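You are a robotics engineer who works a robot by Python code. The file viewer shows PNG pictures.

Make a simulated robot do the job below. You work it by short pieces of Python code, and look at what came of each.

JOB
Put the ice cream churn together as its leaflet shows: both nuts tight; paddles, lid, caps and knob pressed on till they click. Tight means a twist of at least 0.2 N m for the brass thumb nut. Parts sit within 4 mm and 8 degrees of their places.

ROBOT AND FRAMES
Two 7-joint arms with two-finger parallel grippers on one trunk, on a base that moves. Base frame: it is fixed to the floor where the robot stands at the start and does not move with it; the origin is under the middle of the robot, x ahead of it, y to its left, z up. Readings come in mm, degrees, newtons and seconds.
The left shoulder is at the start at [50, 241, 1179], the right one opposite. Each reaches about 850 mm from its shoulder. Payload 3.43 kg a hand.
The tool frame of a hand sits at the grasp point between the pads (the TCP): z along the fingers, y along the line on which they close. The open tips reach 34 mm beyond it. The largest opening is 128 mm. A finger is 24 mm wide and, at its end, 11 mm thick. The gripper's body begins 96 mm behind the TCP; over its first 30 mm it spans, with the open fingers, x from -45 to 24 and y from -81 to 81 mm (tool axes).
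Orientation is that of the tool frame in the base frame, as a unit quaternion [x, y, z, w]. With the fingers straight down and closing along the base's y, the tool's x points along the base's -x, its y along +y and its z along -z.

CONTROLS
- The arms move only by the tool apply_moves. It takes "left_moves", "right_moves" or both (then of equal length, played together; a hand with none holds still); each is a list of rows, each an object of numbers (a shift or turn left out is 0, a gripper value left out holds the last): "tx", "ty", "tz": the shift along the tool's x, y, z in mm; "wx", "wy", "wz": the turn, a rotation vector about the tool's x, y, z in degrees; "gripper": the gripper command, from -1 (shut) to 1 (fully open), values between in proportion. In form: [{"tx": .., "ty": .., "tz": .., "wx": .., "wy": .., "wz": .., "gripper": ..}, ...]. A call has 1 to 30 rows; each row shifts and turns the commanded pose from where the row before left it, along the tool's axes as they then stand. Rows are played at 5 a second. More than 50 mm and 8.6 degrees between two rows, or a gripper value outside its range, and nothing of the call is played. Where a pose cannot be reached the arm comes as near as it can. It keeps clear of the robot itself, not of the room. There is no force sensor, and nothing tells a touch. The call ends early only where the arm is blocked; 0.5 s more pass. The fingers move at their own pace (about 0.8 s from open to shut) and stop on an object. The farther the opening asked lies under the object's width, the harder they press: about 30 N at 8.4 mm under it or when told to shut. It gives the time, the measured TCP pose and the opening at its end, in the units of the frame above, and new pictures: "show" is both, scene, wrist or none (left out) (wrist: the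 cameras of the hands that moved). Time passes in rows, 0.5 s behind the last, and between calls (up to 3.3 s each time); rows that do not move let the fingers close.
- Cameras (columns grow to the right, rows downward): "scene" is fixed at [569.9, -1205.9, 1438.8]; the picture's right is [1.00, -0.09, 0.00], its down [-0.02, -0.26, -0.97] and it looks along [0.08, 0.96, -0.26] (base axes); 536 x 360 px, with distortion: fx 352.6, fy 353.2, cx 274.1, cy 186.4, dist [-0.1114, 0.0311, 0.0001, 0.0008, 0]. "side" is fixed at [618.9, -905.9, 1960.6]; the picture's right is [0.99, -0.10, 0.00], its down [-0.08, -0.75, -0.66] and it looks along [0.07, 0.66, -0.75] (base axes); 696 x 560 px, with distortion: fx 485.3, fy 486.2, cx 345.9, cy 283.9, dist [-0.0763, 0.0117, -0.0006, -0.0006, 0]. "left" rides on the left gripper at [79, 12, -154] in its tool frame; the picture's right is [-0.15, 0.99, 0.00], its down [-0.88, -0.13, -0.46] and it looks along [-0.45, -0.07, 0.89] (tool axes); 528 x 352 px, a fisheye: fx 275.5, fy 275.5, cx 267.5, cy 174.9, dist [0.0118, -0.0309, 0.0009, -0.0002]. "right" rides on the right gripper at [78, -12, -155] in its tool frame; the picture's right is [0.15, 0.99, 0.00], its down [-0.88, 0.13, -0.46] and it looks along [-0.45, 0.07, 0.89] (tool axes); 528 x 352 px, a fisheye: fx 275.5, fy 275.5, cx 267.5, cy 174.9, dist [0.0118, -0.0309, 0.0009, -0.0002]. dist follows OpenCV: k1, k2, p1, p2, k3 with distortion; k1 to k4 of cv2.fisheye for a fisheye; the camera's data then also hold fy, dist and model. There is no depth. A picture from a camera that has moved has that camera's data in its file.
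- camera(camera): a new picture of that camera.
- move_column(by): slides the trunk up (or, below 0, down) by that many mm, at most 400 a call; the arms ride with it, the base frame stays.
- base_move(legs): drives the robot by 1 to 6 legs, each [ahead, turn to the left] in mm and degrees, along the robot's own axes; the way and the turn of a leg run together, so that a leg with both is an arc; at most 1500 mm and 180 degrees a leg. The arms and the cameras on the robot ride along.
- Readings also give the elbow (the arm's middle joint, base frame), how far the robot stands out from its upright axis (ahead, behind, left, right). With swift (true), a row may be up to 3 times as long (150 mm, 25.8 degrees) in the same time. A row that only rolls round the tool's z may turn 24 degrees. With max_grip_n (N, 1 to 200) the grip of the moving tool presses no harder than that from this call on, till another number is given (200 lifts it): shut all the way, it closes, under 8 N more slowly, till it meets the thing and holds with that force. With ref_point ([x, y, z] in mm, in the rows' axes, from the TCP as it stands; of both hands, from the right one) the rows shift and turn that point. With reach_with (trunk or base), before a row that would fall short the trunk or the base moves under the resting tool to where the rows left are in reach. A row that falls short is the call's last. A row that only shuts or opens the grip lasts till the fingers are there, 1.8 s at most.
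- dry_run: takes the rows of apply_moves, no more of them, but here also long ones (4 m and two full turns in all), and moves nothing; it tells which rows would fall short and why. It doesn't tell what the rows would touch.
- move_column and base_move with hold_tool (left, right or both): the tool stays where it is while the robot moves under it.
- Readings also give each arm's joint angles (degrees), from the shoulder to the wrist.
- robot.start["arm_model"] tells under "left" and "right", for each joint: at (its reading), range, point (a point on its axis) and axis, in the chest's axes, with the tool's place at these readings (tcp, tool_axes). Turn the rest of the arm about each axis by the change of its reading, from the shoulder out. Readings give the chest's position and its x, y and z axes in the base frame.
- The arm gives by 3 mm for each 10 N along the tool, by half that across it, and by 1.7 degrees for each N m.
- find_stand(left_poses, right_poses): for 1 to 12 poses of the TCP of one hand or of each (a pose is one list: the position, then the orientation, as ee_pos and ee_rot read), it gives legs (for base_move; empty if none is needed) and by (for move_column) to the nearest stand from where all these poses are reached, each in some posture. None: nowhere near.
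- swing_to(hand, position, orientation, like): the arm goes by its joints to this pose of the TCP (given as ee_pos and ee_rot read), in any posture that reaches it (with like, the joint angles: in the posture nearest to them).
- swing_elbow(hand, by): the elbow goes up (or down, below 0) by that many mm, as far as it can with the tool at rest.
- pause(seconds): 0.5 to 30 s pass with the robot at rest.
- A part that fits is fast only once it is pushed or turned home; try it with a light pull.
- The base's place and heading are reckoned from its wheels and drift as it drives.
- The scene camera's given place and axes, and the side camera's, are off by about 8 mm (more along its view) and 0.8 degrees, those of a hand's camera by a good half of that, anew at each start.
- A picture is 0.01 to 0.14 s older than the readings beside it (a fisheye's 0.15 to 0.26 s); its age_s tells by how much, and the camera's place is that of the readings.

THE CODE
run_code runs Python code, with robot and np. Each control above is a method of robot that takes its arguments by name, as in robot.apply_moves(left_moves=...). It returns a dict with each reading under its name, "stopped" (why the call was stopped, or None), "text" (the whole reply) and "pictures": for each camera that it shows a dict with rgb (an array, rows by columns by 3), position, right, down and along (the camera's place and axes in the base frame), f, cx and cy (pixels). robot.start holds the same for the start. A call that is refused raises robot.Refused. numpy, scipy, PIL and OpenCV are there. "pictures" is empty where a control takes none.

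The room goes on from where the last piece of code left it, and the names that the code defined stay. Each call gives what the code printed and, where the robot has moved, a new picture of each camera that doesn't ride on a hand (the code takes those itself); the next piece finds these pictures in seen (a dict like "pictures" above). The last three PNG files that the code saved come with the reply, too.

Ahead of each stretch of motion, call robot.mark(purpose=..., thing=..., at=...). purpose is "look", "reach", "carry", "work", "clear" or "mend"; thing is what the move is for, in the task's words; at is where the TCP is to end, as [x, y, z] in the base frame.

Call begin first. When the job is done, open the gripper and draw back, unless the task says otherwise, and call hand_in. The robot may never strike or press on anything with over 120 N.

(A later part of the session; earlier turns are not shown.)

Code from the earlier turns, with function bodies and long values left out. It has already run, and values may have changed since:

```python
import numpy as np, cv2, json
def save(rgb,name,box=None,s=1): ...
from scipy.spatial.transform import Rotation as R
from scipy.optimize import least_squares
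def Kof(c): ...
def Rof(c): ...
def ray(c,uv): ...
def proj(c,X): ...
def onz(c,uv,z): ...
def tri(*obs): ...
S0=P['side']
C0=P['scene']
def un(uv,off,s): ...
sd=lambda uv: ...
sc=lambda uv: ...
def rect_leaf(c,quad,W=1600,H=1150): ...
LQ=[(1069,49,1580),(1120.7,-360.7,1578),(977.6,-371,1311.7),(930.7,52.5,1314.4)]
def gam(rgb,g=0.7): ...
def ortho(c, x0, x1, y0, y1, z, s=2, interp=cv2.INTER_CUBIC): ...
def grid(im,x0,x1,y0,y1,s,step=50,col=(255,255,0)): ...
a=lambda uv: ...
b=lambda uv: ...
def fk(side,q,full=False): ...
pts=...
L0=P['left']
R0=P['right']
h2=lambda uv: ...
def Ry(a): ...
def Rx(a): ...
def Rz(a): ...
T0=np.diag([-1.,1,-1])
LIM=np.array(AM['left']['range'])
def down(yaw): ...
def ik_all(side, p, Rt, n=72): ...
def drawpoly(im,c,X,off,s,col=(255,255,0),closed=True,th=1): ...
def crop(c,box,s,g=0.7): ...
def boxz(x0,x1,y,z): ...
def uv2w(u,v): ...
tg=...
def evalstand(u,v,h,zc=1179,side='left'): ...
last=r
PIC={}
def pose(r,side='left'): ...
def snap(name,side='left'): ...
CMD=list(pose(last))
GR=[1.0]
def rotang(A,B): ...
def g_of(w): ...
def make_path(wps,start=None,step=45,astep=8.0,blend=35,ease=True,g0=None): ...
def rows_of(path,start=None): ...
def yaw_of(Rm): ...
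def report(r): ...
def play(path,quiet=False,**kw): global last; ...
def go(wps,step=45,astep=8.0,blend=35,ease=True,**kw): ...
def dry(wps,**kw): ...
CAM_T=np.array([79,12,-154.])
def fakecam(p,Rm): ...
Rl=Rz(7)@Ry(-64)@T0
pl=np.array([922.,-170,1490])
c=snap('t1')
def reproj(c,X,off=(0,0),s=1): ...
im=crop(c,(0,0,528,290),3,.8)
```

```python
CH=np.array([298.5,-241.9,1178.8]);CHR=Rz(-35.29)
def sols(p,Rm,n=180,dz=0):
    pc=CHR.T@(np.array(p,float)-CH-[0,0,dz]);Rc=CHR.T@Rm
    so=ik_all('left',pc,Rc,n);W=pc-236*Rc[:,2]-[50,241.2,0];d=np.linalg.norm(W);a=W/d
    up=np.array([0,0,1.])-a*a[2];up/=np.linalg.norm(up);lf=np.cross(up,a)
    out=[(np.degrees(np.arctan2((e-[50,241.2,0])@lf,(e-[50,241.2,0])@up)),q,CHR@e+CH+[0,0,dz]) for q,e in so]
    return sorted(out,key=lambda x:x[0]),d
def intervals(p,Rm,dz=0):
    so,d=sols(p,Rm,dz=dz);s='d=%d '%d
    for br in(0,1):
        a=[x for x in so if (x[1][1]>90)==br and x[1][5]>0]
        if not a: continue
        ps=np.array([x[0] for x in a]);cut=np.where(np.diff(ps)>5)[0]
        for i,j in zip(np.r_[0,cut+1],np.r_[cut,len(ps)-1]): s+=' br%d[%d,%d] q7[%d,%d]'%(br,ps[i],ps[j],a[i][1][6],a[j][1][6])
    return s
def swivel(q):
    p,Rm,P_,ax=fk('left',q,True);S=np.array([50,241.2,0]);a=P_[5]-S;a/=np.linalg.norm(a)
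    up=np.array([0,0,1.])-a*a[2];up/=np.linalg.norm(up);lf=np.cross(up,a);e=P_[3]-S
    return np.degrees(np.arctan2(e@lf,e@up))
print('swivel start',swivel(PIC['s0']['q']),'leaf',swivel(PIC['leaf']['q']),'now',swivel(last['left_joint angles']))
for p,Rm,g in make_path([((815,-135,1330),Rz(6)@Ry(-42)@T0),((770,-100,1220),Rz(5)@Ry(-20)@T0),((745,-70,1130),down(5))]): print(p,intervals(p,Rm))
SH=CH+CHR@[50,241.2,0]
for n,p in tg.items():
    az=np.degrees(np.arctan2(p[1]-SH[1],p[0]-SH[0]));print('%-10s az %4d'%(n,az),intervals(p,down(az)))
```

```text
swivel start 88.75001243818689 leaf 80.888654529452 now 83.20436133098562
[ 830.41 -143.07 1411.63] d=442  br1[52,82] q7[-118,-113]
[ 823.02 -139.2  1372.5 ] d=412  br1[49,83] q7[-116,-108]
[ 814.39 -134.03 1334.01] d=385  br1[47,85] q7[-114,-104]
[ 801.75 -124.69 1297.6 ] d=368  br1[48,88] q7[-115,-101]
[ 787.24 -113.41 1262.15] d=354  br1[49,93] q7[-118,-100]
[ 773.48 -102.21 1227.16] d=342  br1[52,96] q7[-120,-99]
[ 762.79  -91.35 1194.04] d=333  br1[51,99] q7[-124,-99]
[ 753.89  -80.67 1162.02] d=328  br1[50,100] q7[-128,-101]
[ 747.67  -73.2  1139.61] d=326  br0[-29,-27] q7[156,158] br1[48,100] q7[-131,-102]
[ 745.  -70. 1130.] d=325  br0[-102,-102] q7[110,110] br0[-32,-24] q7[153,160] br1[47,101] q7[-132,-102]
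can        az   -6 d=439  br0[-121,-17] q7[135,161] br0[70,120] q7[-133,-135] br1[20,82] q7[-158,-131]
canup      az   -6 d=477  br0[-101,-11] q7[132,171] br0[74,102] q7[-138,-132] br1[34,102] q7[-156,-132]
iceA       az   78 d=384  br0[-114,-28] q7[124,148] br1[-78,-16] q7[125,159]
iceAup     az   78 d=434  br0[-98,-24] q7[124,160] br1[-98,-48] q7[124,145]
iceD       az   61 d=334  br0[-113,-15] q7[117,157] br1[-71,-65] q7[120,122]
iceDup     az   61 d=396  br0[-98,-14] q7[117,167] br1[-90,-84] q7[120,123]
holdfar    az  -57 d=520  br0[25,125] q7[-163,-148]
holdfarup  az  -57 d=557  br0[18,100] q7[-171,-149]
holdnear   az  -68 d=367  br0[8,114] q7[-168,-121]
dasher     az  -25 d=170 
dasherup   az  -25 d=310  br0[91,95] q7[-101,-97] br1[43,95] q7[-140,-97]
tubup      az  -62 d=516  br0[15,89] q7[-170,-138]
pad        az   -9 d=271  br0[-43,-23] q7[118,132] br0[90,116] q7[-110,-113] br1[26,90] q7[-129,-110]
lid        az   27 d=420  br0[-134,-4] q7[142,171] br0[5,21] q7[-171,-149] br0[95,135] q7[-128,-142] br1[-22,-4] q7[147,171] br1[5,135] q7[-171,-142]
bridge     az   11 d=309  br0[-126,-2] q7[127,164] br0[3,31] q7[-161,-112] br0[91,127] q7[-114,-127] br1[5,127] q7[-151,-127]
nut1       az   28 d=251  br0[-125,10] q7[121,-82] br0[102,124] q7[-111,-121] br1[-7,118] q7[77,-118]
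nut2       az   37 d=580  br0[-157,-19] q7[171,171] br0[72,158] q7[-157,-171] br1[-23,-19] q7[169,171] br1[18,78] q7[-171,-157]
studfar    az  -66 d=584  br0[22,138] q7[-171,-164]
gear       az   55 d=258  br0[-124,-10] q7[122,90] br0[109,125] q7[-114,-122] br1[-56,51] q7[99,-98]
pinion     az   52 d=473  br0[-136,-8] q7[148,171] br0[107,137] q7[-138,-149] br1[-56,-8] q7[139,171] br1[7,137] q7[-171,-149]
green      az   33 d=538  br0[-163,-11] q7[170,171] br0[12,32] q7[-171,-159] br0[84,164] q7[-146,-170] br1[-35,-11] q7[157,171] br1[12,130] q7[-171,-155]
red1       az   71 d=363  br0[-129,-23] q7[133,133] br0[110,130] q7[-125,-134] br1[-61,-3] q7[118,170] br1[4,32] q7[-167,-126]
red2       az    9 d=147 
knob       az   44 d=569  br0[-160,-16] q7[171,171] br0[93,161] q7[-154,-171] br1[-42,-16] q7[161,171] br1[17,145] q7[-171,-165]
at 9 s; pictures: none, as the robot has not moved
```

```python
def setstand(us,vs,h,z=1178.8):
    global CH,CHR,SH
    CHR=Rz(h+4.8);SH=np.r_[uv2w(us,vs),z];CH=SH-CHR@[50,241.2,0]
def marg(q): return np.min(np.r_[np.minimum(q[:6]-LIM[:6,0],LIM[:6,1]-q[:6])[[0,1,2,4,5]],LIM[3,1]-q[3]])
def best1(p,Rm):
    so,d=sols(p,Rm,72);a=[x for x in so if x[1][1]>90 and x[1][5]>0 and abs(x[0])<120]
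    if not a: return None,d,None
    b=max(a,key=lambda x:min(marg(x[1]),x[1][1]-90));return b,d,(a[0][0],a[-1][0])
tg['pinpin']=(698,-545,1090);tg['studfarup']=(707,-604,1075);tg['holdfar2up']=(635,-532,1150);tg['studnear']=(662,-322,1035)
for us,vs,h,z in[(-12,-492,-90,1178.8),(-12,-492,-98,1178.8),(-12,-492,-94,1228)]:
    setstand(us,vs,h,z);print('==',us,vs,h,z,CH)
    for n,p in tg.items():
        az=np.degrees(np.arctan2(p[1]-SH[1],p[0]-SH[0]));b,d,iv=best1(p,down(az+60))
        print('%-10s az %4d d %d'%(n,az,d),'none' if b is None else 'sw %d [%d,%d] m %d q %s'%(b[0],*iv,marg(b[1]),b[1].round().astype(int).tolist()))
```

```text
== -12 -492 -90 1178.8 [ 232.47  -50.64 1178.8 ]
can        az   -5 d 440 sw 94 [-60,119] m 20 q [94, 126, -89, 95, -92, 94, -71]
canup      az   -5 d 478 sw 79 [39,99] m 15 q [52, 132, -52, 85, -67, 100, -77]
iceA       az   78 d 391 sw -67 [-67,-67] m 5 q [43, 120, 142, 108, 72, 76, -172]
iceAup     az   78 d 440 sw -78 [-88,-63] m 14 q [35, 124, 126, 95, 61, 100, -168]
iceD       az   61 d 341 none
iceDup     az   61 d 402 none
holdfar    az  -57 d 515 sw 51 [26,76] m 16 q [-47, 130, 25, 72, -55, 73, -91]
holdfarup  az  -57 d 553 sw 67 [37,97] m 14 q [-42, 133, 42, 58, -60, 99, -93]
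holdnear   az  -67 d 362 sw 65 [35,85] m 28 q [-32, 119, 28, 115, -70, 74, -66]
dasher     az  -22 d 169 none
dasherup   az  -22 d 310 sw 87 [87,92] m 2 q [58, 145, -12, 127, -31, 111, -45]
tubup      az  -61 d 512 sw 63 [43,88] m 11 q [-24, 135, 33, 73, -51, 101, -86]
pad        az   -8 d 271 sw 89 [39,114] m 4 q [90, 142, -91, 135, -91, 90, -51]
lid        az   28 d 424 sw -34 [-64,30] m 27 q [-10, 119, -118, 99, 57, 42, -161]
bridge     az   12 d 312 sw -37 [-57,42] m 12 q [-39, 134, -85, 126, 82, 36, 171]
nut1       az   29 d 255 sw -58 [-63,6] m 5 q [-58, 126, -85, 138, 101, 55, 160]
nut2       az   37 d 585 sw -116 [-116,118] m 23 q [141, 112, 18, 41, 118, 91, -139]
studfar    az  -66 d 579 sw 53 [48,58] m 1 q [-63, 145, 42, 45, -52, 85, -102]
gear       az   56 d 264 sw -72 [-72,-47] m 7 q [-54, 102, -101, 136, 103, 68, 164]
pinion     az   52 d 479 sw -99 [-119,-74] m 17 q [152, 103, 26, 84, 102, 91, -162]
green      az   34 d 543 sw 26 [1,61] m 10 q [64, 136, -134, 62, -33, 53, -103]
red1       az   71 d 369 sw -116 [-116,-116] m 5 q [165, 121, 14, 113, 116, 104, -171]
red2       az   11 d 149 none
knob       az   44 d 574 sw -111 [-116,43] m 22 q [130, 113, 35, 47, 113, 93, -142]
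pinpin     az  -64 d 535 sw 65 [40,85] m 12 q [-50, 134, 47, 65, -61, 91, -90]
studfarup  az  -66 d 587 sw 62 [57,67] m 1 q [-64, 145, 53, 40, -60, 93, -102]
holdfar2up az  -70 d 521 sw 79 [49,94] m 11 q [-53, 134, 67, 70, -68, 103, -84]
studnear   az  -52 d 318 sw 61 [36,101] m 19 q [13, 124, -13, 125, -61, 73, -65]
== -12 -492 -98 1178.8 [ 238.98  -16.89 1178.8 ]
can        az   -5 d 440 sw 104 [-65,119] m 12 q [103, 134, -89, 95, -98, 102, -72]
canup      az   -5 d 478 sw 85 [-84,100] m 11 q [62, 136, -57, 85, -71, 104, -75]
iceA       az   78 d 391 sw -67 [-67,-57] m 15 q [51, 126, 132, 108, 72, 75, -172]
iceAup     az   78 d 440 sw -73 [-88,-53] m 16 q [39, 130, 122, 95, 58, 97, -166]
iceD       az   61 d 341 none
iceDup     az   61 d 402 none
holdfar    az  -57 d 515 sw 57 [12,82] m 24 q [-42, 121, 21, 72, -60, 76, -89]
holdfarup  az  -57 d 553 sw 63 [28,98] m 17 q [-33, 129, 27, 58, -56, 97, -94]
holdnear   az  -67 d 362 sw 63 [28,88] m 29 q [-17, 117, 10, 115, -69, 72, -66]
dasher     az  -22 d 169 none
dasherup   az  -22 d 310 sw 96 [96,96] m 0 q [63, 144, -14, 127, -32, 115, -37]
tubup      az  -61 d 512 sw 61 [41,86] m 13 q [-15, 134, 20, 73, -49, 100, -87]
pad        az   -8 d 271 none
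lid        az   28 d 424 sw -48 [-68,16] m 19 q [-14, 112, -127, 99, 70, 51, -168]
bridge     az   12 d 312 sw -43 [-58,21] m 17 q [-40, 129, -91, 126, 86, 42, 170]
nut1       az   29 d 255 sw -61 [-66,3] m 5 q [-56, 120, -90, 138, 102, 58, 160]
nut2       az   37 d 585 sw -111 [-116,48] m 25 q [126, 116, 39, 41, 113, 89, -139]
studfar    az  -66 d 579 sw 47 [27,67] m 7 q [-59, 140, 32, 45, -47, 84, -103]
gear       az   56 d 264 sw -76 [-76,-71] m 7 q [-43, 95, -114, 136, 104, 72, 165]
pinion     az   52 d 479 sw -106 [-116,-66] m 19 q [139, 111, 35, 84, 107, 96, -161]
green      az   34 d 543 sw -103 [-118,31] m 14 q [155, 106, 19, 62, 106, 89, -151]
red1       az   71 d 369 sw -118 [-118,-118] m 9 q [154, 125, 26, 113, 117, 106, -171]
red2       az   11 d 149 none
knob       az   44 d 574 sw -66 [-116,-51] m 27 q [83, 117, 120, 47, 71, 75, -143]
pinpin     az  -64 d 535 sw 66 [31,91] m 19 q [-45, 128, 40, 65, -62, 91, -90]
studfarup  az  -66 d 587 sw 57 [32,72] m 6 q [-59, 140, 42, 40, -55, 92, -103]
holdfar2up az  -70 d 521 sw 71 [41,96] m 16 q [-41, 130, 48, 70, -62, 99, -86]
studnear   az  -52 d 318 sw 60 [35,110] m 19 q [23, 127, -26, 125, -60, 72, -65]
== -12 -492 -94 1228 [ 235.14  -33.65 1228.  ]
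can        az   -5 d 441 sw 52 [-57,117] m 18 q [52, 129, -90, 95, -67, 59, -76]
canup      az   -5 d 461 sw 85 [-79,105] m 14 q [67, 132, -63, 90, -75, 99, -74]
iceA       az   78 d 388 none
iceAup     az   78 d 419 sw -76 [-81,-61] m 21 q [42, 124, 124, 101, 64, 94, -170]
iceD       az   61 d 338 none
iceDup     az   61 d 377 none
holdfar    az  -57 d 513 sw 43 [13,68] m 17 q [-48, 130, 15, 73, -50, 64, -92]
holdfarup  az  -57 d 537 sw 70 [25,95] m 20 q [-43, 125, 41, 65, -65, 94, -89]
holdnear   az  -67 d 359 sw 58 [28,83] m 26 q [-30, 120, 15, 116, -73, 63, -65]
dasher     az  -22 d 152 none
dasherup   az  -22 d 268 sw 96 [91,101] m 4 q [68, 139, -20, 136, -36, 110, -36]
tubup      az  -61 d 488 sw 67 [37,97] m 18 q [-22, 128, 29, 81, -56, 97, -82]
pad        az   -8 d 276 sw 40 [-9,90] m 6 q [39, 141, -90, 134, -81, 40, -50]
lid        az   28 d 436 sw -35 [-55,29] m 19 q [1, 112, -127, 96, 63, 39, -165]
bridge     az   12 d 329 sw -38 [-53,46] m 21 q [-43, 124, -80, 122, 94, 35, 164]
nut1       az   29 d 275 sw -54 [-59,15] m 10 q [-55, 116, -80, 134, 111, 50, 154]
nut2       az   37 d 594 sw -115 [-115,119] m 28 q [136, 118, 27, 34, 118, 85, -136]
studfar    az  -66 d 573 sw 40 [35,50] m 2 q [-63, 144, 27, 48, -42, 76, -104]
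gear       az   56 d 283 sw -66 [-71,-66] m 8 q [-6, 96, -139, 132, 111, 60, 160]
pinion     az   52 d 488 sw -100 [-115,-60] m 21 q [148, 109, 34, 81, 106, 87, -161]
green      az   34 d 553 sw -87 [-117,52] m 11 q [159, 102, 31, 58, 95, 77, -150]
red1       az   71 d 384 sw -110 [-115,-110] m 10 q [160, 120, 29, 110, 118, 94, -171]
red2       az   11 d 182 none
knob       az   44 d 582 sw -110 [-115,34] m 28 q [128, 119, 40, 43, 113, 87, -140]
pinpin     az  -64 d 523 sw 58 [33,78] m 15 q [-48, 131, 35, 70, -58, 82, -90]
studfarup  az  -66 d 577 sw 50 [40,60] m 4 q [-62, 142, 37, 46, -50, 83, -102]
holdfar2up az  -70 d 503 sw 73 [38,88] m 17 q [-49, 129, 54, 76, -66, 94, -83]
studnear   az  -52 d 307 sw 53 [28,113] m 16 q [10, 127, -24, 127, -65, 61, -64]
at 9 s; pictures: none, as the robot has not moved
```

```python
def syncstand(r=None):
    global CH,CHR,SH
    r=r or last
    CH=np.array(r['chest position'],float);CHR=np.array(r['chest axes']).T;CHR=Rz(np.degrees(np.arctan2(CHR[1,0],CHR[0,0])));SH=CH+CHR@[50,241.2,0]
syncstand()
def iv0(p,Rm):
    so,d=sols(p,Rm,120);a=[x for x in so if x[1][1]<90 and x[1][5]>0 and 0<x[0]<170]
    if not a: return 'd=%d none'%d
    ps=np.array([x[0] for x in a]);cut=np.where(np.diff(ps)>5)[0];s='d=%d'%d
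    for i,j in zip(np.r_[0,cut+1],np.r_[cut,len(ps)-1]): s+=' [%d,%d] q1[%d,%d] q2 %d q7 %d ez[%d,%d]'%(ps[i],ps[j],a[i][1][0],a[j][1][0],a[(i+j)//2][1][1],a[(i+j)//2][1][6],a[i][2][2],a[j][2][2])
    return s
def showiv(wps,**kw):
    for p,Rm,g in make_path(wps,**kw): print(p.round(),iv0(p,Rm))
def dryp(path,verbose=True):
    if len(path)>30:
        idx=np.unique(np.round(np.linspace(0,len(path)-1,30)).astype(int));path=[path[i] for i in idx]
    r=robot.dry_run(left_moves=rows_of(path));ok='every row is in reach' in r['text']
    if verbose or not ok: print(len(path),'rows:',r['text'])
    return ok
def dry(wps,**kw): return dryp(make_path(wps,**kw))
STD={'stopped','text','t','pictures','trunk travel left (down, up)','robot x, y, heading','stands out','chest position','chest axes'}
def extra(r): return {k:v for k,v in r.items() if k not in STD and not any(k==s+t for s in('left_','right_') for t in('ee_pos','ee_rot','gripper_width','joint angles','elbow')) and 'joints allow' not in k}
def play(path,quiet=False,check=True,**kw):
    global last
    if check and not dryp(path,False): raise RuntimeError('dry run falls short; nothing moved')
    for i in range(0,len(path),30):
        part=path[i:i+30]
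        r=robot.apply_moves(left_moves=rows_of(part),**kw);last=r
        CMD[0],CMD[1]=part[-1][0].copy(),part[-1][1].copy();GR[0]=part[-1][2]
        ex=extra(r)
        if not quiet or r['stopped'] or ex: report(r)
        if ex: print('EXTRA',ex)
        if r['stopped'] or any('out of reach' in k for k in ex):
            CMD[0],CMD[1]=pose(r);raise RuntimeError('stopped: %s'%r['stopped'])
    return r
W1=[((800,-240,1330),Rz(0)@Ry(-36)@T0),((760,-250,1200),Rz(0)@Ry(-12)@T0),((755,-190,1110),down(0))]
showiv(W1);dry(W1)
dry(W1+[((820,-125,1015),down(5)),((870,-122,965),down(5)),((915,-122,955),down(5))])
```

```text
[ 829. -159. 1417.] d=451 [79,79] q1[169,169] q2 45 q7 -113 ez[1402,1402]
[ 819. -186. 1388.] d=439 [72,75] q1[169,166] q2 44 q7 -108 ez[1407,1402]
[ 810. -213. 1359.] d=430 [65,77] q1[169,158] q2 43 q7 -103 ez[1414,1391]
[ 799. -235. 1328.] d=421 [61,76] q1[167,153] q2 42 q7 -100 ez[1416,1384]
[ 788. -243. 1291.] d=410 [59,80] q1[168,147] q2 44 q7 -97 ez[1416,1368]
[ 776. -246. 1252.] d=399 [56,83] q1[168,141] q2 45 q7 -94 ez[1417,1348]
[ 765. -247. 1214.] d=388 [53,89] q1[169,131] q2 48 q7 -92 ez[1417,1315]
[ 759. -235. 1178.] d=372 [54,93] q1[169,125] q2 51 q7 -93 ez[1410,1289]
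[ 757. -213. 1144.] d=356 [60,99] q1[169,115] q2 58 q7 -94 ez[1385,1251]
[ 756. -197. 1120.] d=346 [65,101] q1[167,108] q2 64 q7 -94 ez[1360,1227]
[ 755. -190. 1110.] d=343 [68,101] q1[166,106] q2 66 q7 -95 ez[1346,1221]
11 rows: every row is in reach
16 rows: every row is in reach
at 9 s; pictures: scene, side
```

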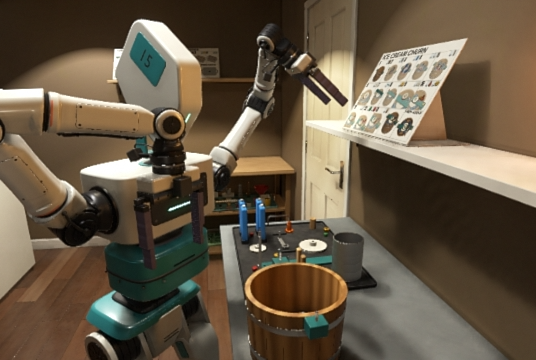

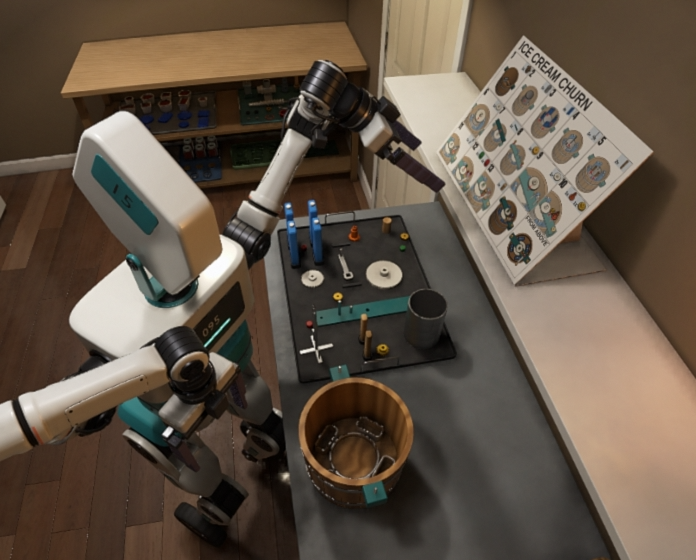

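```python
robot.mark(purpose='reach',thing='can',at=[915,-122,955])
go(W1)
c=snap('t2')
PT={'ice_nl':(563.3,210.2,978.5),'ice_nr':(639,216.7,978),'ice_fl':(553.6,301,976),'ice_fr':(631,302.6,978),'pinion':(767.7,297.4,868.6),'knob':(882,323.6,869),'nut2':(935.5,273.8,837),'green':(920.5,221.8,834),'red1':(593.4,260.3,831),'gear':(615.4,127.6,831),'lid':(843.6,117.5,843),'red2':(596.9,-55,829),'nut1':(686.7,37,833),'can':(915.3,-121.8,960),'padA':(746.2,-119.6,927.5),'padB':(751.5,-175,927),'studN':(662,-322.5,1011.5),'studF':(707.3,-600.3,1010.5),'dash':(614,-138,1015.6)}
im=crop(c,(0,0,528,290),3,.8)
for n,X in PT.items():
    p=reproj(c,X,s=3);cv2.drawMarker(im,tuple(int(v) for v in p),(255,0,255),cv2.MARKER_CROSS,8,1)
save(im,'a.png')
```

```text
t 11.9 stopped None | tcp [ 759.8 -191.5 1111.8] err [ 4.8 -1.5  1.8] rot err [-0.    0.11 -0.11] | w 128.0 | yaw -0.1 
   q [144.1, 66.4, -118.7, 118.4, -62.0, 99.8, -95.8] elbow [712.0, 101.1, 1286.3] chest [299.0, -242.0, 1179.4]
at 12 s; pictures: scene, side, a.png
```

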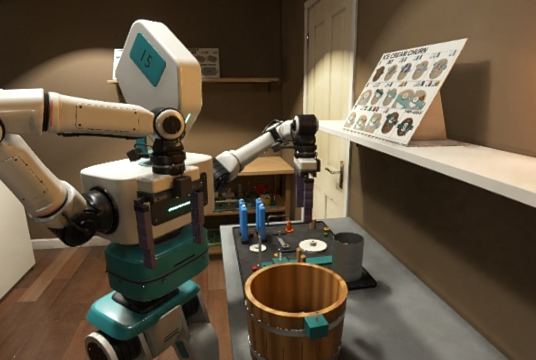

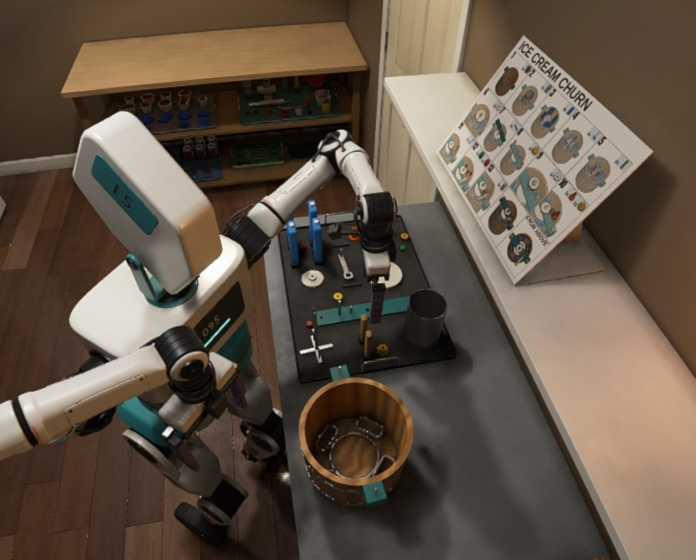

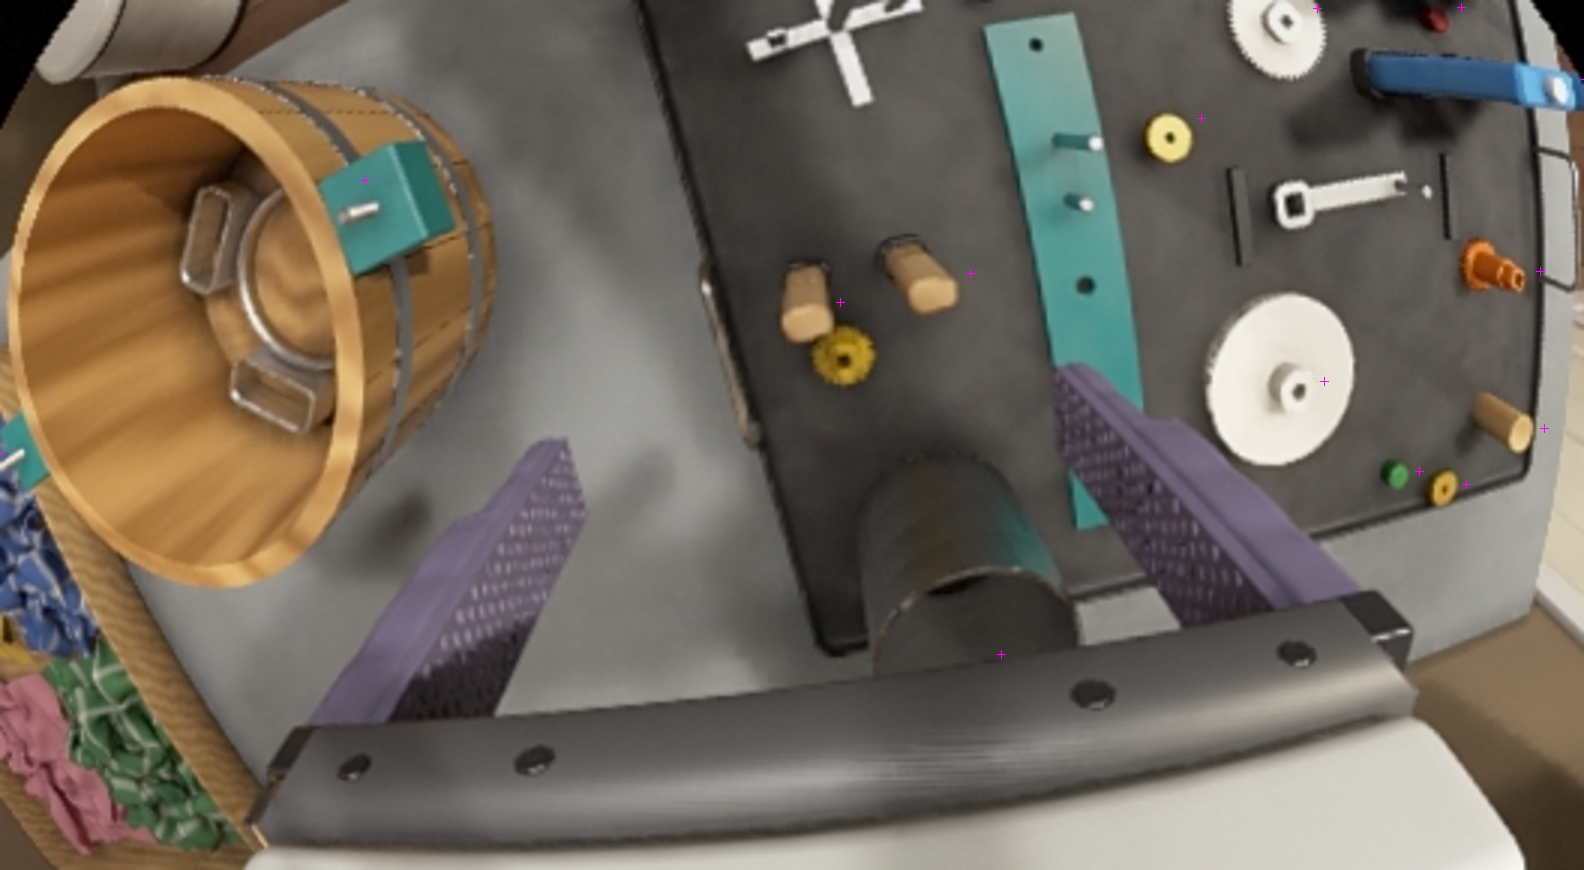

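```python
def readings(c):
    # three separately noisy readings of the TCP
    M=Rof(c);Rc=M.T@CAM_R0;pc=c['position']-Rc@CAM_T0
    pf,Rf=fk('left',c['q']);return c['tcp'],pc,c['chestR']@pf+c['chest'],Rc
CAM_T0=CAM_T.copy()
CAM_R0=R.from_matrix(np.array([Rof(x)@x['Rt'] for x in PIC.values() if x['name']!='r0'])).mean().as_matrix()
for n in('s0','leaf','t1','t2'):
    a,b,d,Rc=readings(PIC[n]);print(n,a,b-a,d-a,np.degrees(R.from_matrix(Rc@PIC[n]['Rt'].T).as_rotvec()))
a,b,d,Rc=readings(PIC['t2']);CMD[0]=(a+b+d)/3;CMD[1]=R.from_matrix(np.array([Rc,PIC['t2']['Rt']])).mean().as_matrix()
go([((825,-138,1018),down(5))])
c=snap('t3')
a,b,d,Rc=readings(c);print(a-CMD[0],b-CMD[0],d-CMD[0])
save(crop(c,(0,0,528,290),3,.7),'a.png')
save(crop(PIC['s0'],(170,0,528,250),4.4,.8),'b.png')
```

```text
s0 [ 579.7 -358.5 1183.8] [ 0.44 -1.48  0.1 ] [ 0.02 -0.58  0.59] [-0.02  0.11 -0.03]
leaf [ 924.5 -171.  1491.3] [-0.8  -0.71 -0.62] [-1.05 -0.25 -1.47] [-0.04  0.07  0.07]
t1 [ 834.1 -145.  1431.2] [1.27 0.14 0.94] [ 1.33 -0.72 -0.05] [ 0.04 -0.09  0.01]
t2 [ 759.8 -191.5 1111.8] [-0.57 -0.08  0.33] [-1.29  0.61 -0.06] [ 0.   -0.06 -0.02]
t 13.4 stopped None | tcp [ 826.8 -136.6 1015.3] err [ 1.8  1.4 -2.7] rot err [-0.21 -0.47  0.16] | w 128.0 | yaw 5.2 
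   q [134.1, 79.3, -124.4, 115.6, -79.6, 94.7, -105.4] elbow [702.7, 137.1, 1220.6] chest [299.0, -242.1, 1179.4]
[ 1.8  1.4 -2.7] [ 1.67  1.55 -3.07] [ 1.6   1.03 -1.51]
at 13 s; pictures: scene, side, a.png, b.png
```

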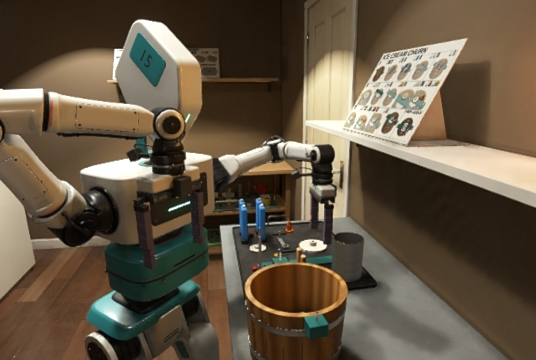

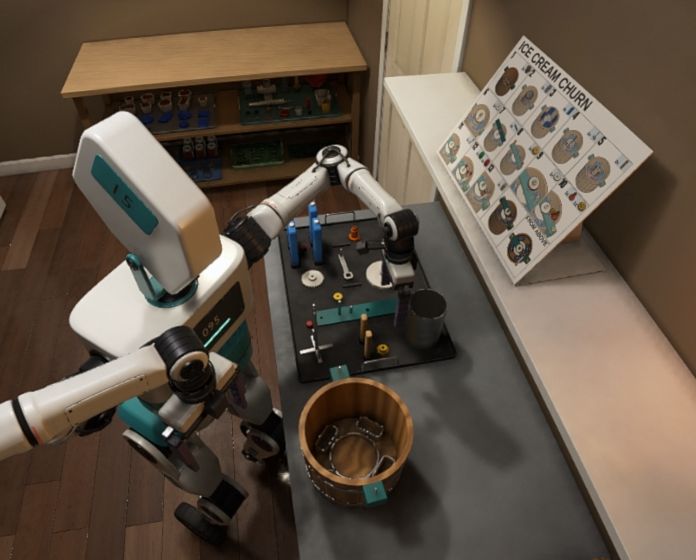

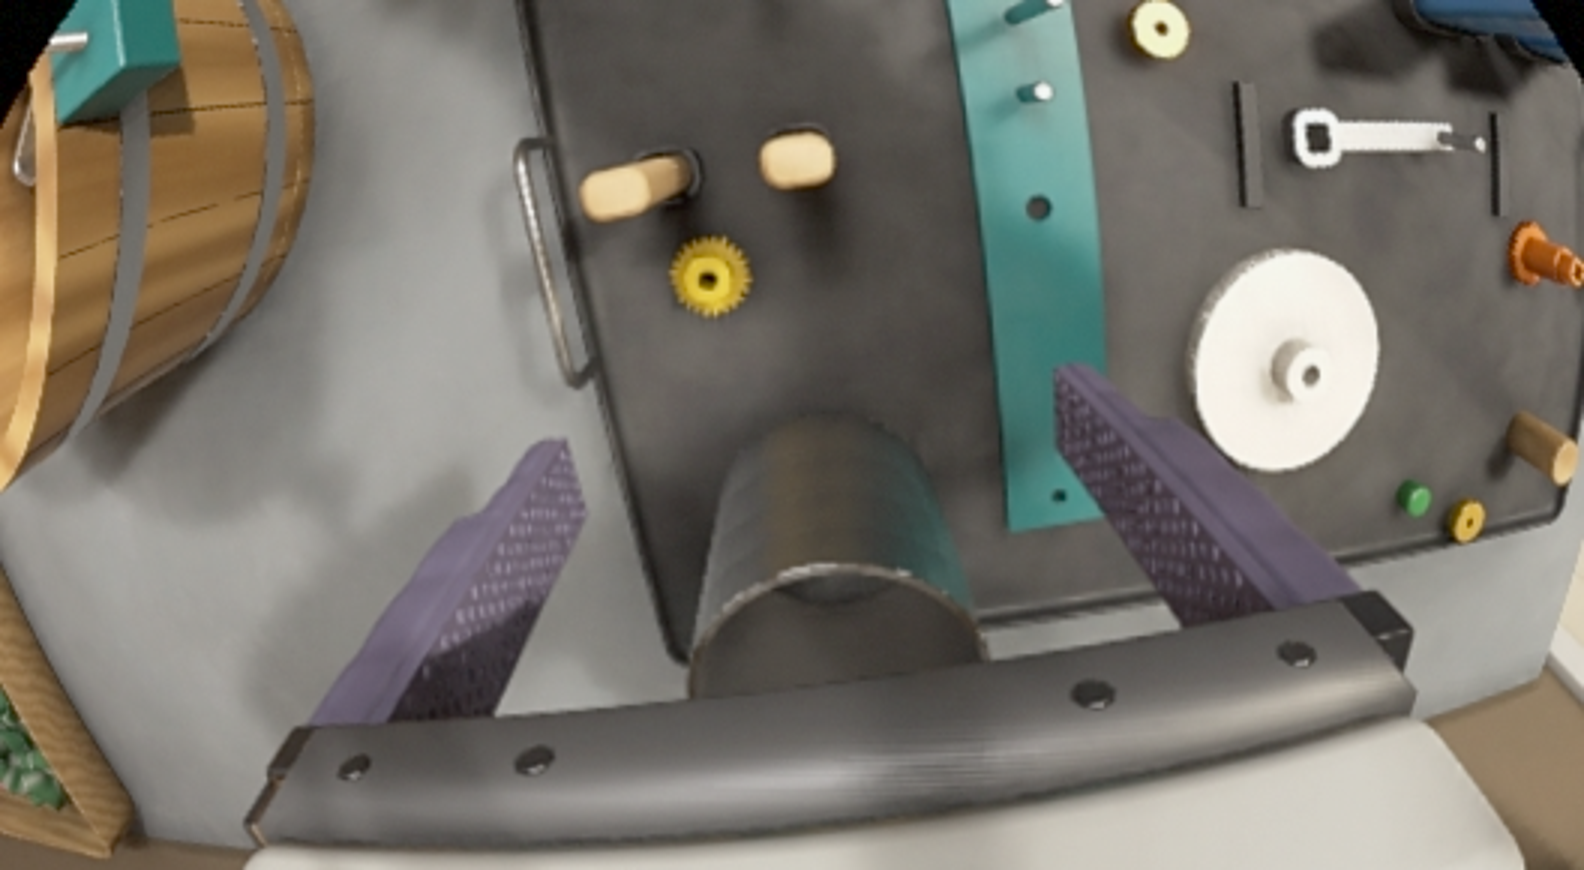

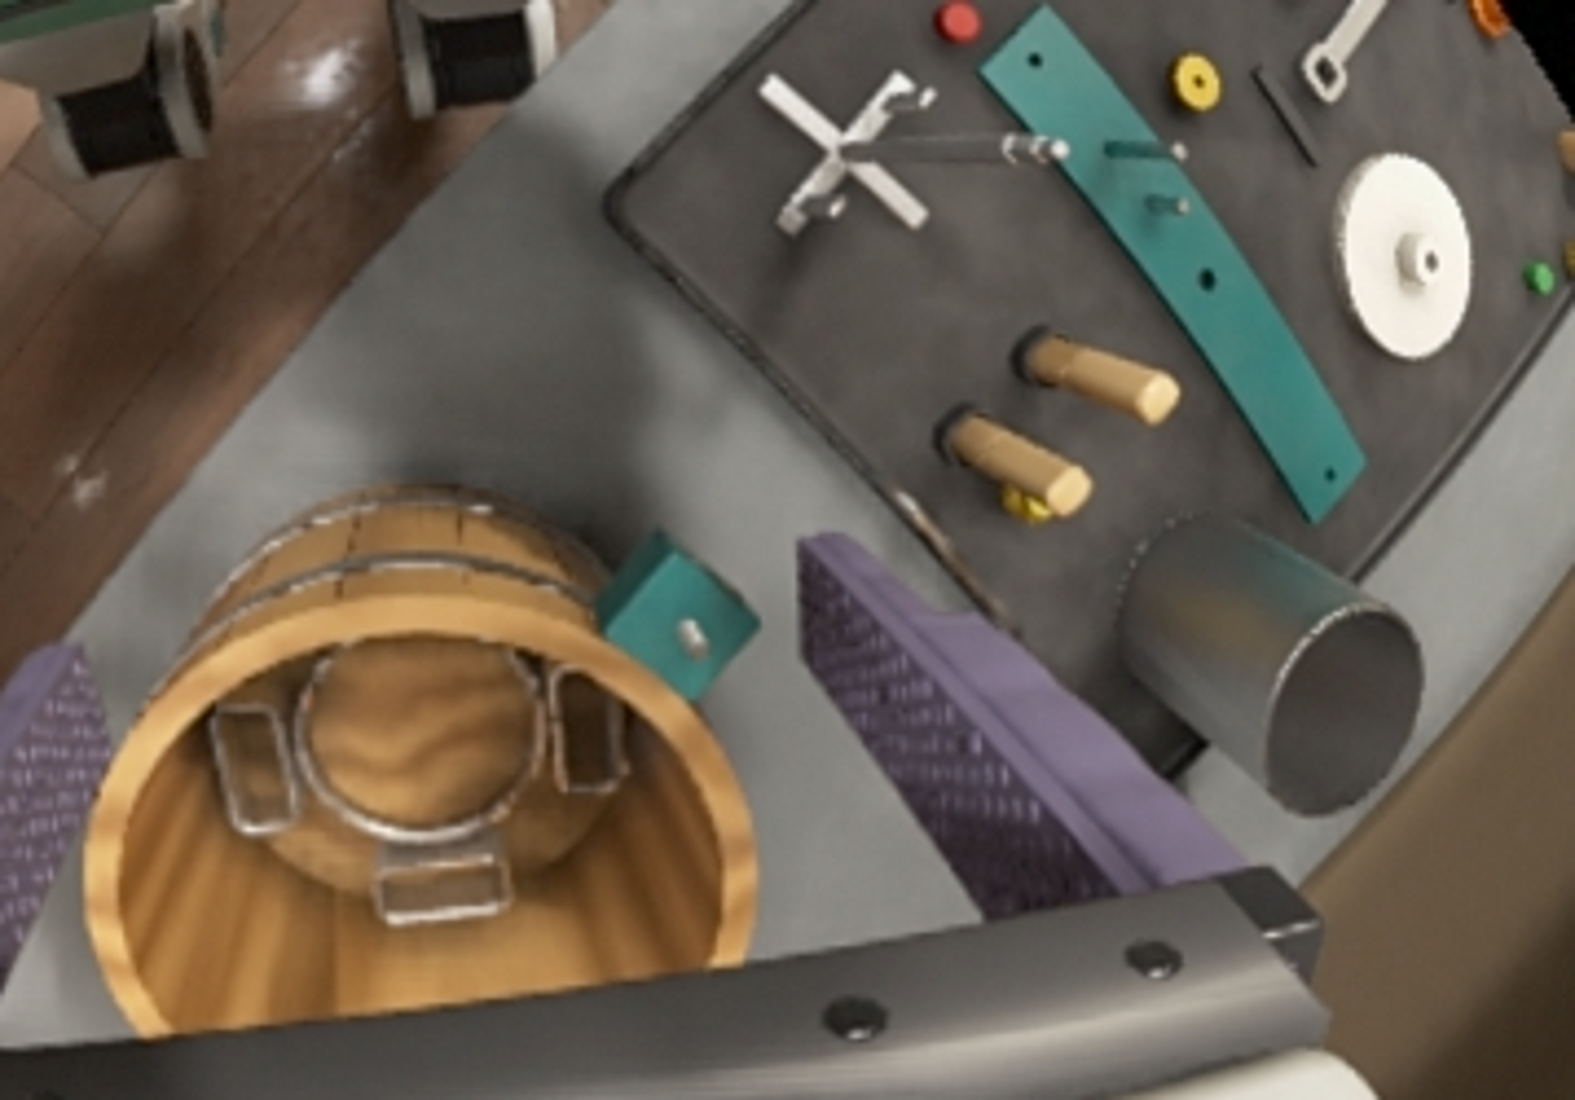

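```python
c=PIC['t3']
def ticks(im,off,s,step=5):
    im=im.copy();H,W=im.shape[:2]
    for u in range(int(np.ceil(off[0]/step))*step,int(off[0]+W/s),step):
        x=int((u-off[0]+.5)*s-.5);cv2.line(im,(x,0),(x,6),(255,255,0),1)
        if u%(2*step)==0: cv2.putText(im,str(u),(x-12,18),0,.4,(255,255,0),1)
    for v in range(int(np.ceil(off[1]/step))*step,int(off[1]+H/s),step):
        y=int((v-off[1]+.5)*s-.5);cv2.line(im,(0,y),(6,y),(255,255,0),1)
        if v%(2*step)==0: cv2.putText(im,str(v),(8,y+4),0,.4,(255,255,0),1)
    return im
def toolcam(T=None,Rc=None):
    T=CAM_T if T is None else T;Rc=CAM_R0 if Rc is None else Rc
    d={k:L0[k] for k in('f','fy','cx','cy','dist','model')};d.update(position=np.array(T,float),right=Rc[0],down=Rc[1],along=Rc[2]);return d
ims=[]
for n in('t2','leaf'):
  row=[]
  for box,sg in(((160,135,210,185),-1),((335,112,385,162),1)):
    im=crop(PIC[n],box,12,.7)
    drawpoly(im,toolcam(),[(12,sg*64,0),(12,sg*64,34),(-12,sg*64,34),(-12,sg*64,0)],box[:2],12,closed=False)
    row.append(im)
  ims.append(np.hstack(row))
save(np.vstack(ims),'a.png')
```

```text
at 13 s; pictures: a.png
```

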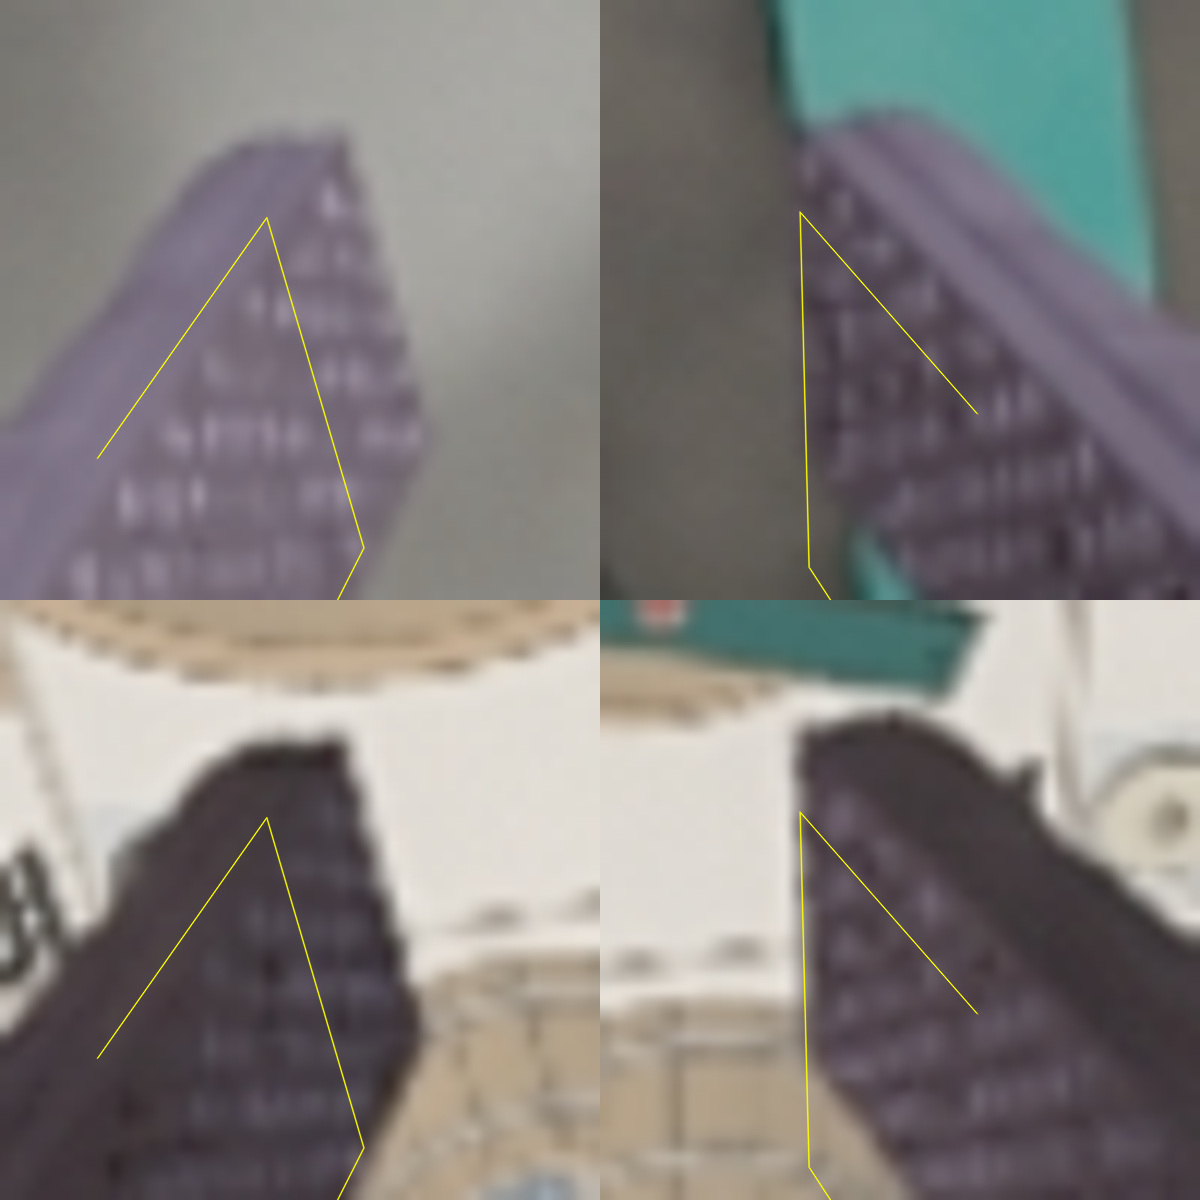

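```python
OBS={}   # feature -> {picture: uv}
def addobs(pic,off,s,d):
    for k,uv in d.items(): OBS.setdefault(k,{})[pic]=un(uv,off,s)
addobs('t2',(0,0),3,dict(bA=(1035.5,44),bC=(1086,285),pinT=(1096,143),pinS=(1087,204),nut1=(1170,137),lid=(1299,391),green=(1397,474),nut2=(1445,489),knob=(1520,432),padA=(932,291),padB=(807,320),idler=(843,360),crankpin=(1427,191),bNR=(985,28),bNL=(1074,14),bFR=(1079,529),gear=(1287,21),pinion=(1518,279)))
addobs('t3',(0,0),3,dict(bC=(1038,208),bB=(1059,496),pinS=(1042,91),nut1=(1161,28),lid=(1311,375),green=(1416,497),nut2=(1469,522),knob=(1565,460),padA=(797,161),padB=(615,194),idler=(708,279),crankpin=(1479,144),bFR=(1009,532)))
addobs('s0',(170,0),4.4,dict(bA=(1035,61),bC=(1207,279),bB=(1330,474),pinT=(1180,152),pinS=(1182,206),nut1=(1198,81),lid=(1431,261),green=(1541,277),padA=(1159,398),padB=(1068,490),red2=(959,21),dash=(1058,150),bNR=(978,69),bNL=(1045,4),bFL=(1366,464),bFR=(1314,524)))
TIPS=[un((346,133),(160,135),12),un((424,440),(160,135),12),un((198,128),(335,112),12),un((208,448),(335,112),12)]
def meanpose(c):
    a,b,d,Rc=readings(c)
    pf,Rf=fk('left',c['q'])
    Rm=R.from_matrix(np.array([Rc,c['Rt']])).mean().as_matrix()
    return 0.4*a+0.4*b+0.2*d,Rm
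HE=[CAM_T0.copy(),CAM_R0.copy()]
POSE={};XYZ={}
def mkcam(p,Rm,T,Rc,src=None):
    d={k:L0[k] for k in('f','fy','cx','cy','dist','model')};M=Rc@Rm.T
    d.update(position=p+Rm@T,right=M[0],down=M[1],along=M[2])
    if src is not None: d['rgb']=src['rgb']
    return d
def cam(n):
    p,Rm=POSE[n] if n in POSE else meanpose(PIC[n]);return mkcam(p,Rm,HE[0],HE[1],PIC[n])
rv=lambda v:R.from_rotvec(np.radians(v)).as_matrix()
def BA(pics,sig=0.35,verbose=True):
    fs=[f for f in OBS if sum(p in pics for p in OBS[f])>=2]
    X0=np.array([tri(*[(cam(p),uv) for p,uv in OBS[f].items() if p in pics])[0] for f in fs])
    mp={p:meanpose(PIC[p]) for p in pics};n=len(pics)
    idx={p:[i for i,f in enumerate(fs) if p in OBS[f]] for p in pics};uvs={p:np.array([OBS[fs[i]][p] for i in idx[p]]) for p in pics}
    def unp(x): return CAM_T0+x[:3],CAM_R0@rv(x[3:6]).T,x[6],{p:(mp[p][0]+x[7+6*i:10+6*i],rv(x[10+6*i:13+6*i])@mp[p][1]) for i,p in enumerate(pics)},X0+x[7+6*n:].reshape(-1,3)
    def res(x):
        T,Rc,dw,ps,X=unp(x);w=11.4+dw
        r=[x[:3]/5,x[3:6]/0.5,[dw/1]]
        r.append(((proj(toolcam(T,Rc),[(w,-64,34),(-w,-64,34),(w,64,34),(-w,64,34)])-TIPS)/0.5).ravel())
        for i,p in enumerate(pics):
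            r.append(x[7+6*i:10+6*i]/0.45);r.append(x[10+6*i:13+6*i]/0.05)
            if len(idx[p]): r.append(((proj(mkcam(*ps[p],T,Rc),X[idx[p]])-uvs[p])/sig).ravel())
        return np.concatenate(r)
    s=least_squares(res,np.zeros(7+6*n+3*len(fs)),loss='soft_l1',f_scale=2)
    T,Rc,dw,ps,X=unp(s.x);HE[0],HE[1]=T,Rc;POSE.update(ps);XYZ.update(dict(zip(fs,X)))
    sd_=np.sqrt(np.diag(np.linalg.inv(s.jac.T@s.jac)))
    print('T',T,'+-',sd_[:3],'rot',s.x[3:6],'+-',sd_[3:6],'w',11.4+dw,'cost',2*s.cost,'dof',len(s.fun)-len(s.x),'tips',s.fun[7:15]*.5)
    if verbose:
        for i,p in enumerate(pics): print(p,s.x[7+6*i:13+6*i])
        for i,f in enumerate(fs): print('%-9s'%f,X[i],'+-',sd_[7+6*n+3*i:10+6*n+3*i].round(1),{p:np.round(proj(cam(p),X[i])-uv,1).tolist() for p,uv in OBS[f].items() if p in pics and np.abs(proj(cam(p),X[i])-uv).max()>.5})
BA(['s0','t2','t3'])
```

```text
T [  76.23    7.82 -164.08] +- [0.92 0.83 0.72] rot [-0.42  0.07  0.22] +- [0.18 0.24 0.15] w 11.225989601990328 cost 24.540987794119257 dof 41 tips [-0.34  0.11  0.26 -0.21 -0.02 -0.02  0.1   0.16]
s0 [-0.1   0.08  0.17  0.03 -0.01  0.  ]
t2 [ 0.67 -0.2  -0.13 -0.04 -0.02 -0.  ]
t3 [-0.5   0.12 -0.04  0.01  0.01 -0.  ]
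bA        [646.24 -51.09 827.3 ] +- [1.  1.2 3.3] {}
bC        [784.29 -34.75 825.49] +- [1.1 1.1 3.5] {}
pinT      [700.78 -44.56 887.84] +- [0.9 1.2 3.1] {}
pinS      [734.1  -40.83 854.64] +- [0.9 0.9 2.8] {}
nut1      [700.88  20.05 833.8 ] +- [0.9 1.2 2.9] {}
lid       [854.18  99.73 849.16] +- [1.9 2.9 4.7] {}
green     [931.06 207.44 833.27] +- [3.5 5.3 6.2] {}
nut2      [950.22 263.35 833.82] +- [ 6.7 12.3 11.4] {}
knob      [891.17 299.55 874.07] +- [ 3.9 10.1  7.9] {}
padA      [ 757.66 -136.69  927.07] +- [0.7 0.5 2.3] {}
padB      [ 762.69 -192.03  926.08] +- [0.8 0.6 2. ] {}
idler     [ 808.78 -177.83  831.84] +- [1.5 0.9 5.1] {}
crankpin  [727.44 195.76 857.45] +- [1.1 5.3 5.8] {}
bNR       [634.78 -75.45 819.01] +- [1.1 1.1 3.3] {}
bNL       [629.25 -25.74 824.38] +- [1.  1.4 3.4] {}
bFR       [942.54 -42.3  822.14] +- [3.3 1.7 6. ] {}
bB        [924.13 -18.29 822.83] +- [3.1 1.9 6. ] {}
at 13 s; pictures: none, as the robot has not moved
```

```python
from scipy.ndimage import map_coordinates,gaussian_filter1d
def circ(c,r,a0=0,a1=360,n=None):
    n=n or max(8,int(abs(a1-a0)/6));a=np.radians(np.linspace(a0,a1,n));return np.c_[c[0]+r*np.cos(a),c[1]+r*np.sin(a),np.full(n,float(c[2]))]
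def seg(a,b,n=12): return np.linspace(np.array(a,float),np.array(b,float),n)
def samp(img,P_): return np.stack([map_coordinates(img[...,k].astype(float),[P_[...,1],P_[...,0]],order=3,mode='nearest') for k in range(img.shape[2])],-1)
def handmask(w):
    m=np.zeros((352,528),np.uint8);tc=toolcam(*HE)
    cv2.fillPoly(m,[np.array([(60,290),(96,240),(180,236),(290,223),(380,208),(462,194),(474,212),(528,290),(528,352),(60,352)],np.int32)],1)
    for sg in(-1,1):
        X=[(x,sg*(w/2+t),z) for x in(-13.5,13.5) for t,z in((-1,35.5),(9,35.5),(13,15),(-1,-100),(27,-100),(20,-35))]
        cv2.fillConvexPoly(m,cv2.convexHull(proj(tc,X).astype(np.float32)).round().astype(np.int32),1)
    yy,xx=np.mgrid[:352,:528];m[np.hypot(xx-267.5,yy-174.9)>285]=1;m[:2]=1;m[:,:2]=1;m[:,-2:]=1
    return m
def edges(c,X,srch=3,mask=None,pol=0,mode='edge',chan=None,minq=4):
    p=proj(c,X);t=np.gradient(p,axis=0);t/=np.linalg.norm(t,axis=1)[:,None]+1e-9;nrm=np.c_[t[:,1],-t[:,0]]
    s=np.arange(-srch-1.5,srch+1.51,.1)
    G=p[:,None,None,:]+s[None,:,None,None]*nrm[:,None,None,:]+np.array([-.7,0,.7])[None,None,:,None]*t[:,None,None,:]
    v=samp(c['rgb'],G).mean(2)
    if chan is not None: v=(v@np.array(chan,float))[...,None]
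    if mode=='edge':
        g=gaussian_filter1d(v,4,axis=1,order=1)*10
        m=np.linalg.norm(g,axis=2) if pol==0 else pol*g.sum(2)
    else: m=-gaussian_filter1d(v,8,axis=1,order=2).sum(2)*100*(pol or 1)
    m=m[:,15:-15];ss=s[15:-15];k=m.argmax(1);q=m.max(1)
    ok=(k>0)&(k<len(ss)-1)&(q>minq)&(p[:,0]>2)&(p[:,1]>2)&(p[:,0]<c['rgb'].shape[1]-3)&(p[:,1]<c['rgb'].shape[0]-3)
    if mask is not None: ok&=mask[np.clip(p[:,1].round().astype(int),0,351),np.clip(p[:,0].round().astype(int),0,527)]==0
    return p+ss[k][:,None]*nrm,nrm,ok
def efit(model,x0,cams,srch=(4,2.5,1.5),prior=None,masks=True,sig=.3,verbose=True):
    """model(x,name)-> list of (X,opts); cams: dict name->camera"""
    x=np.array(x0,float);x00=x.copy()
    mk={n:(handmask(PIC[n]['w']) if masks and n in PIC else None) for n in cams}
    for sr in srch:
        D={n:[edges(c,X,sr,mk[n],**o) for X,o in model(x,n)] for n,c in cams.items()}
        def res(x):
            r=[(((proj(c,X)-e)*nr).sum(1)[ok])/sig for n,c in cams.items() for (X,o),(e,nr,ok) in zip(model(x,n),D[n])]
            if prior is not None: r.append((x-x00)/np.array(prior))
            return np.concatenate(r)
        s=least_squares(res,x,loss='cauchy',f_scale=1.5);x=s.x
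    if verbose: print('fit',x,'+-',np.sqrt(np.diag(np.linalg.pinv(s.jac.T@s.jac))),'n',len(s.fun),'med px %.2f'%(np.median(np.abs(s.fun))*sig))
    efit.D=D;return x
def overlay(c,curves,box=None,s=None,g=.7,pad=12,size=760,D=None,th=1):
    if box is None:
        p=np.vstack([np.atleast_2d(proj(c,X)) for X in curves]);H,W=c['rgb'].shape[:2]
        box=(max(0,int(p[:,0].min()-pad)),max(0,int(p[:,1].min()-pad)),min(W,int(p[:,0].max()+pad)),min(H,int(p[:,1].max()+pad)))
    s=s or max(1,int(size/max(box[2]-box[0],box[3]-box[1])))
    im=crop(c,box,s,g)
    for X in curves:
        X=np.atleast_2d(X)
        if len(X)==1: cv2.drawMarker(im,tuple(int(round(v)) for v in reproj(c,X[0],box[:2],s)),(255,0,255),cv2.MARKER_CROSS,9,1)
        else: drawpoly(im,c,X,box[:2],s,(0,255,0),False,th)
    if D:
        for e,nr,ok in D:
            for q in e[ok]: cv2.circle(im,tuple(int(round(v)) for v in (q-box[:2]+.5)*s-.5),1,(255,0,0),-1)
    cv2.putText(im,'(%d,%d)x%g'%(box[0],box[1],s),(3,12),0,.45,(255,255,0),1)
    return im
def tile(ims,cols=None):
    cols=cols or len(ims);rows=[ims[i:i+cols] for i in range(0,len(ims),cols)];out=[]
    for r in rows:
        H=max(i.shape[0] for i in r);out.append(np.hstack([np.pad(i,((0,H-i.shape[0]),(0,4),(0,0))) for i in r]))
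    W=max(i.shape[1] for i in out);return np.vstack([np.pad(i,((0,4),(0,W-i.shape[1]),(0,0))) for i in out])
# first guesses from picked rim points
def fitpts(obs,x0):
    def res(x):
        r=[]
        for n,uv in obs:
            X=onz(cam(n),uv,x[2]);r.append(np.hypot(X[:,0]-x[0],X[:,1]-x[1])-x[3])
        return np.concatenate(r)
    s=least_squares(res,x0);print(s.x,np.abs(s.fun).max());return s.x
canx=fitpts([('t3',un([(692,680),(720,615),(830,566),(930,585),(985,645)],(0,0),3)),('t2',un([(875,660),(900,605),(990,570),(1060,597),(1080,640)],(0,0),3)),('s0',un([(1268,740),(1290,660),(1365,608),(1420,690),(1390,775),(1315,815),(1278,790)],(170,0),4.4))],[925,-140,960,48])
tubx=fitpts([('s0',un([(85,880),(130,730),(250,635),(420,597),(600,640),(715,740),(757,870)],(170,0),4.4)),('t2',un([(10,310),(60,150),(180,78),(290,150),(350,290),(360,430),(310,540),(220,585),(90,545)],(0,0),3))],[695,-475,993,120])
def m_can(x,n): return [(circ(x,x[3]),dict(mode='ridge'))]
def m_tub(x,n): return [(circ(x,x[3],n=120),{}),(circ(x,x[4],n=120),{})]
cs={n:cam(n) for n in('s0','t2','t3')}
tubx=efit(m_tub,list(tubx)+[tubx[3]-11],{n:cs[n] for n in('s0','t2')},srch=(2,1.5))
save(tile([overlay(cs[n],[X for X,o in m_tub(tubx,n)]) for n in('s0','t2')]+[overlay(cs[n],[circ(canx,canx[3])],size=500) for n in cs],3),'a.png')
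```

```text
[ 926.96 -133.08  960.08   50.56] 2.3248415234524913
[ 696.96 -478.25  993.47  121.66] 9.434559397740045
fit [ 695.17 -476.69  993.6   120.99  108.57] +- [0.05 0.12 0.14 0.07 0.07] n 373 med px 0.17
at 13 s; pictures: a.png
```

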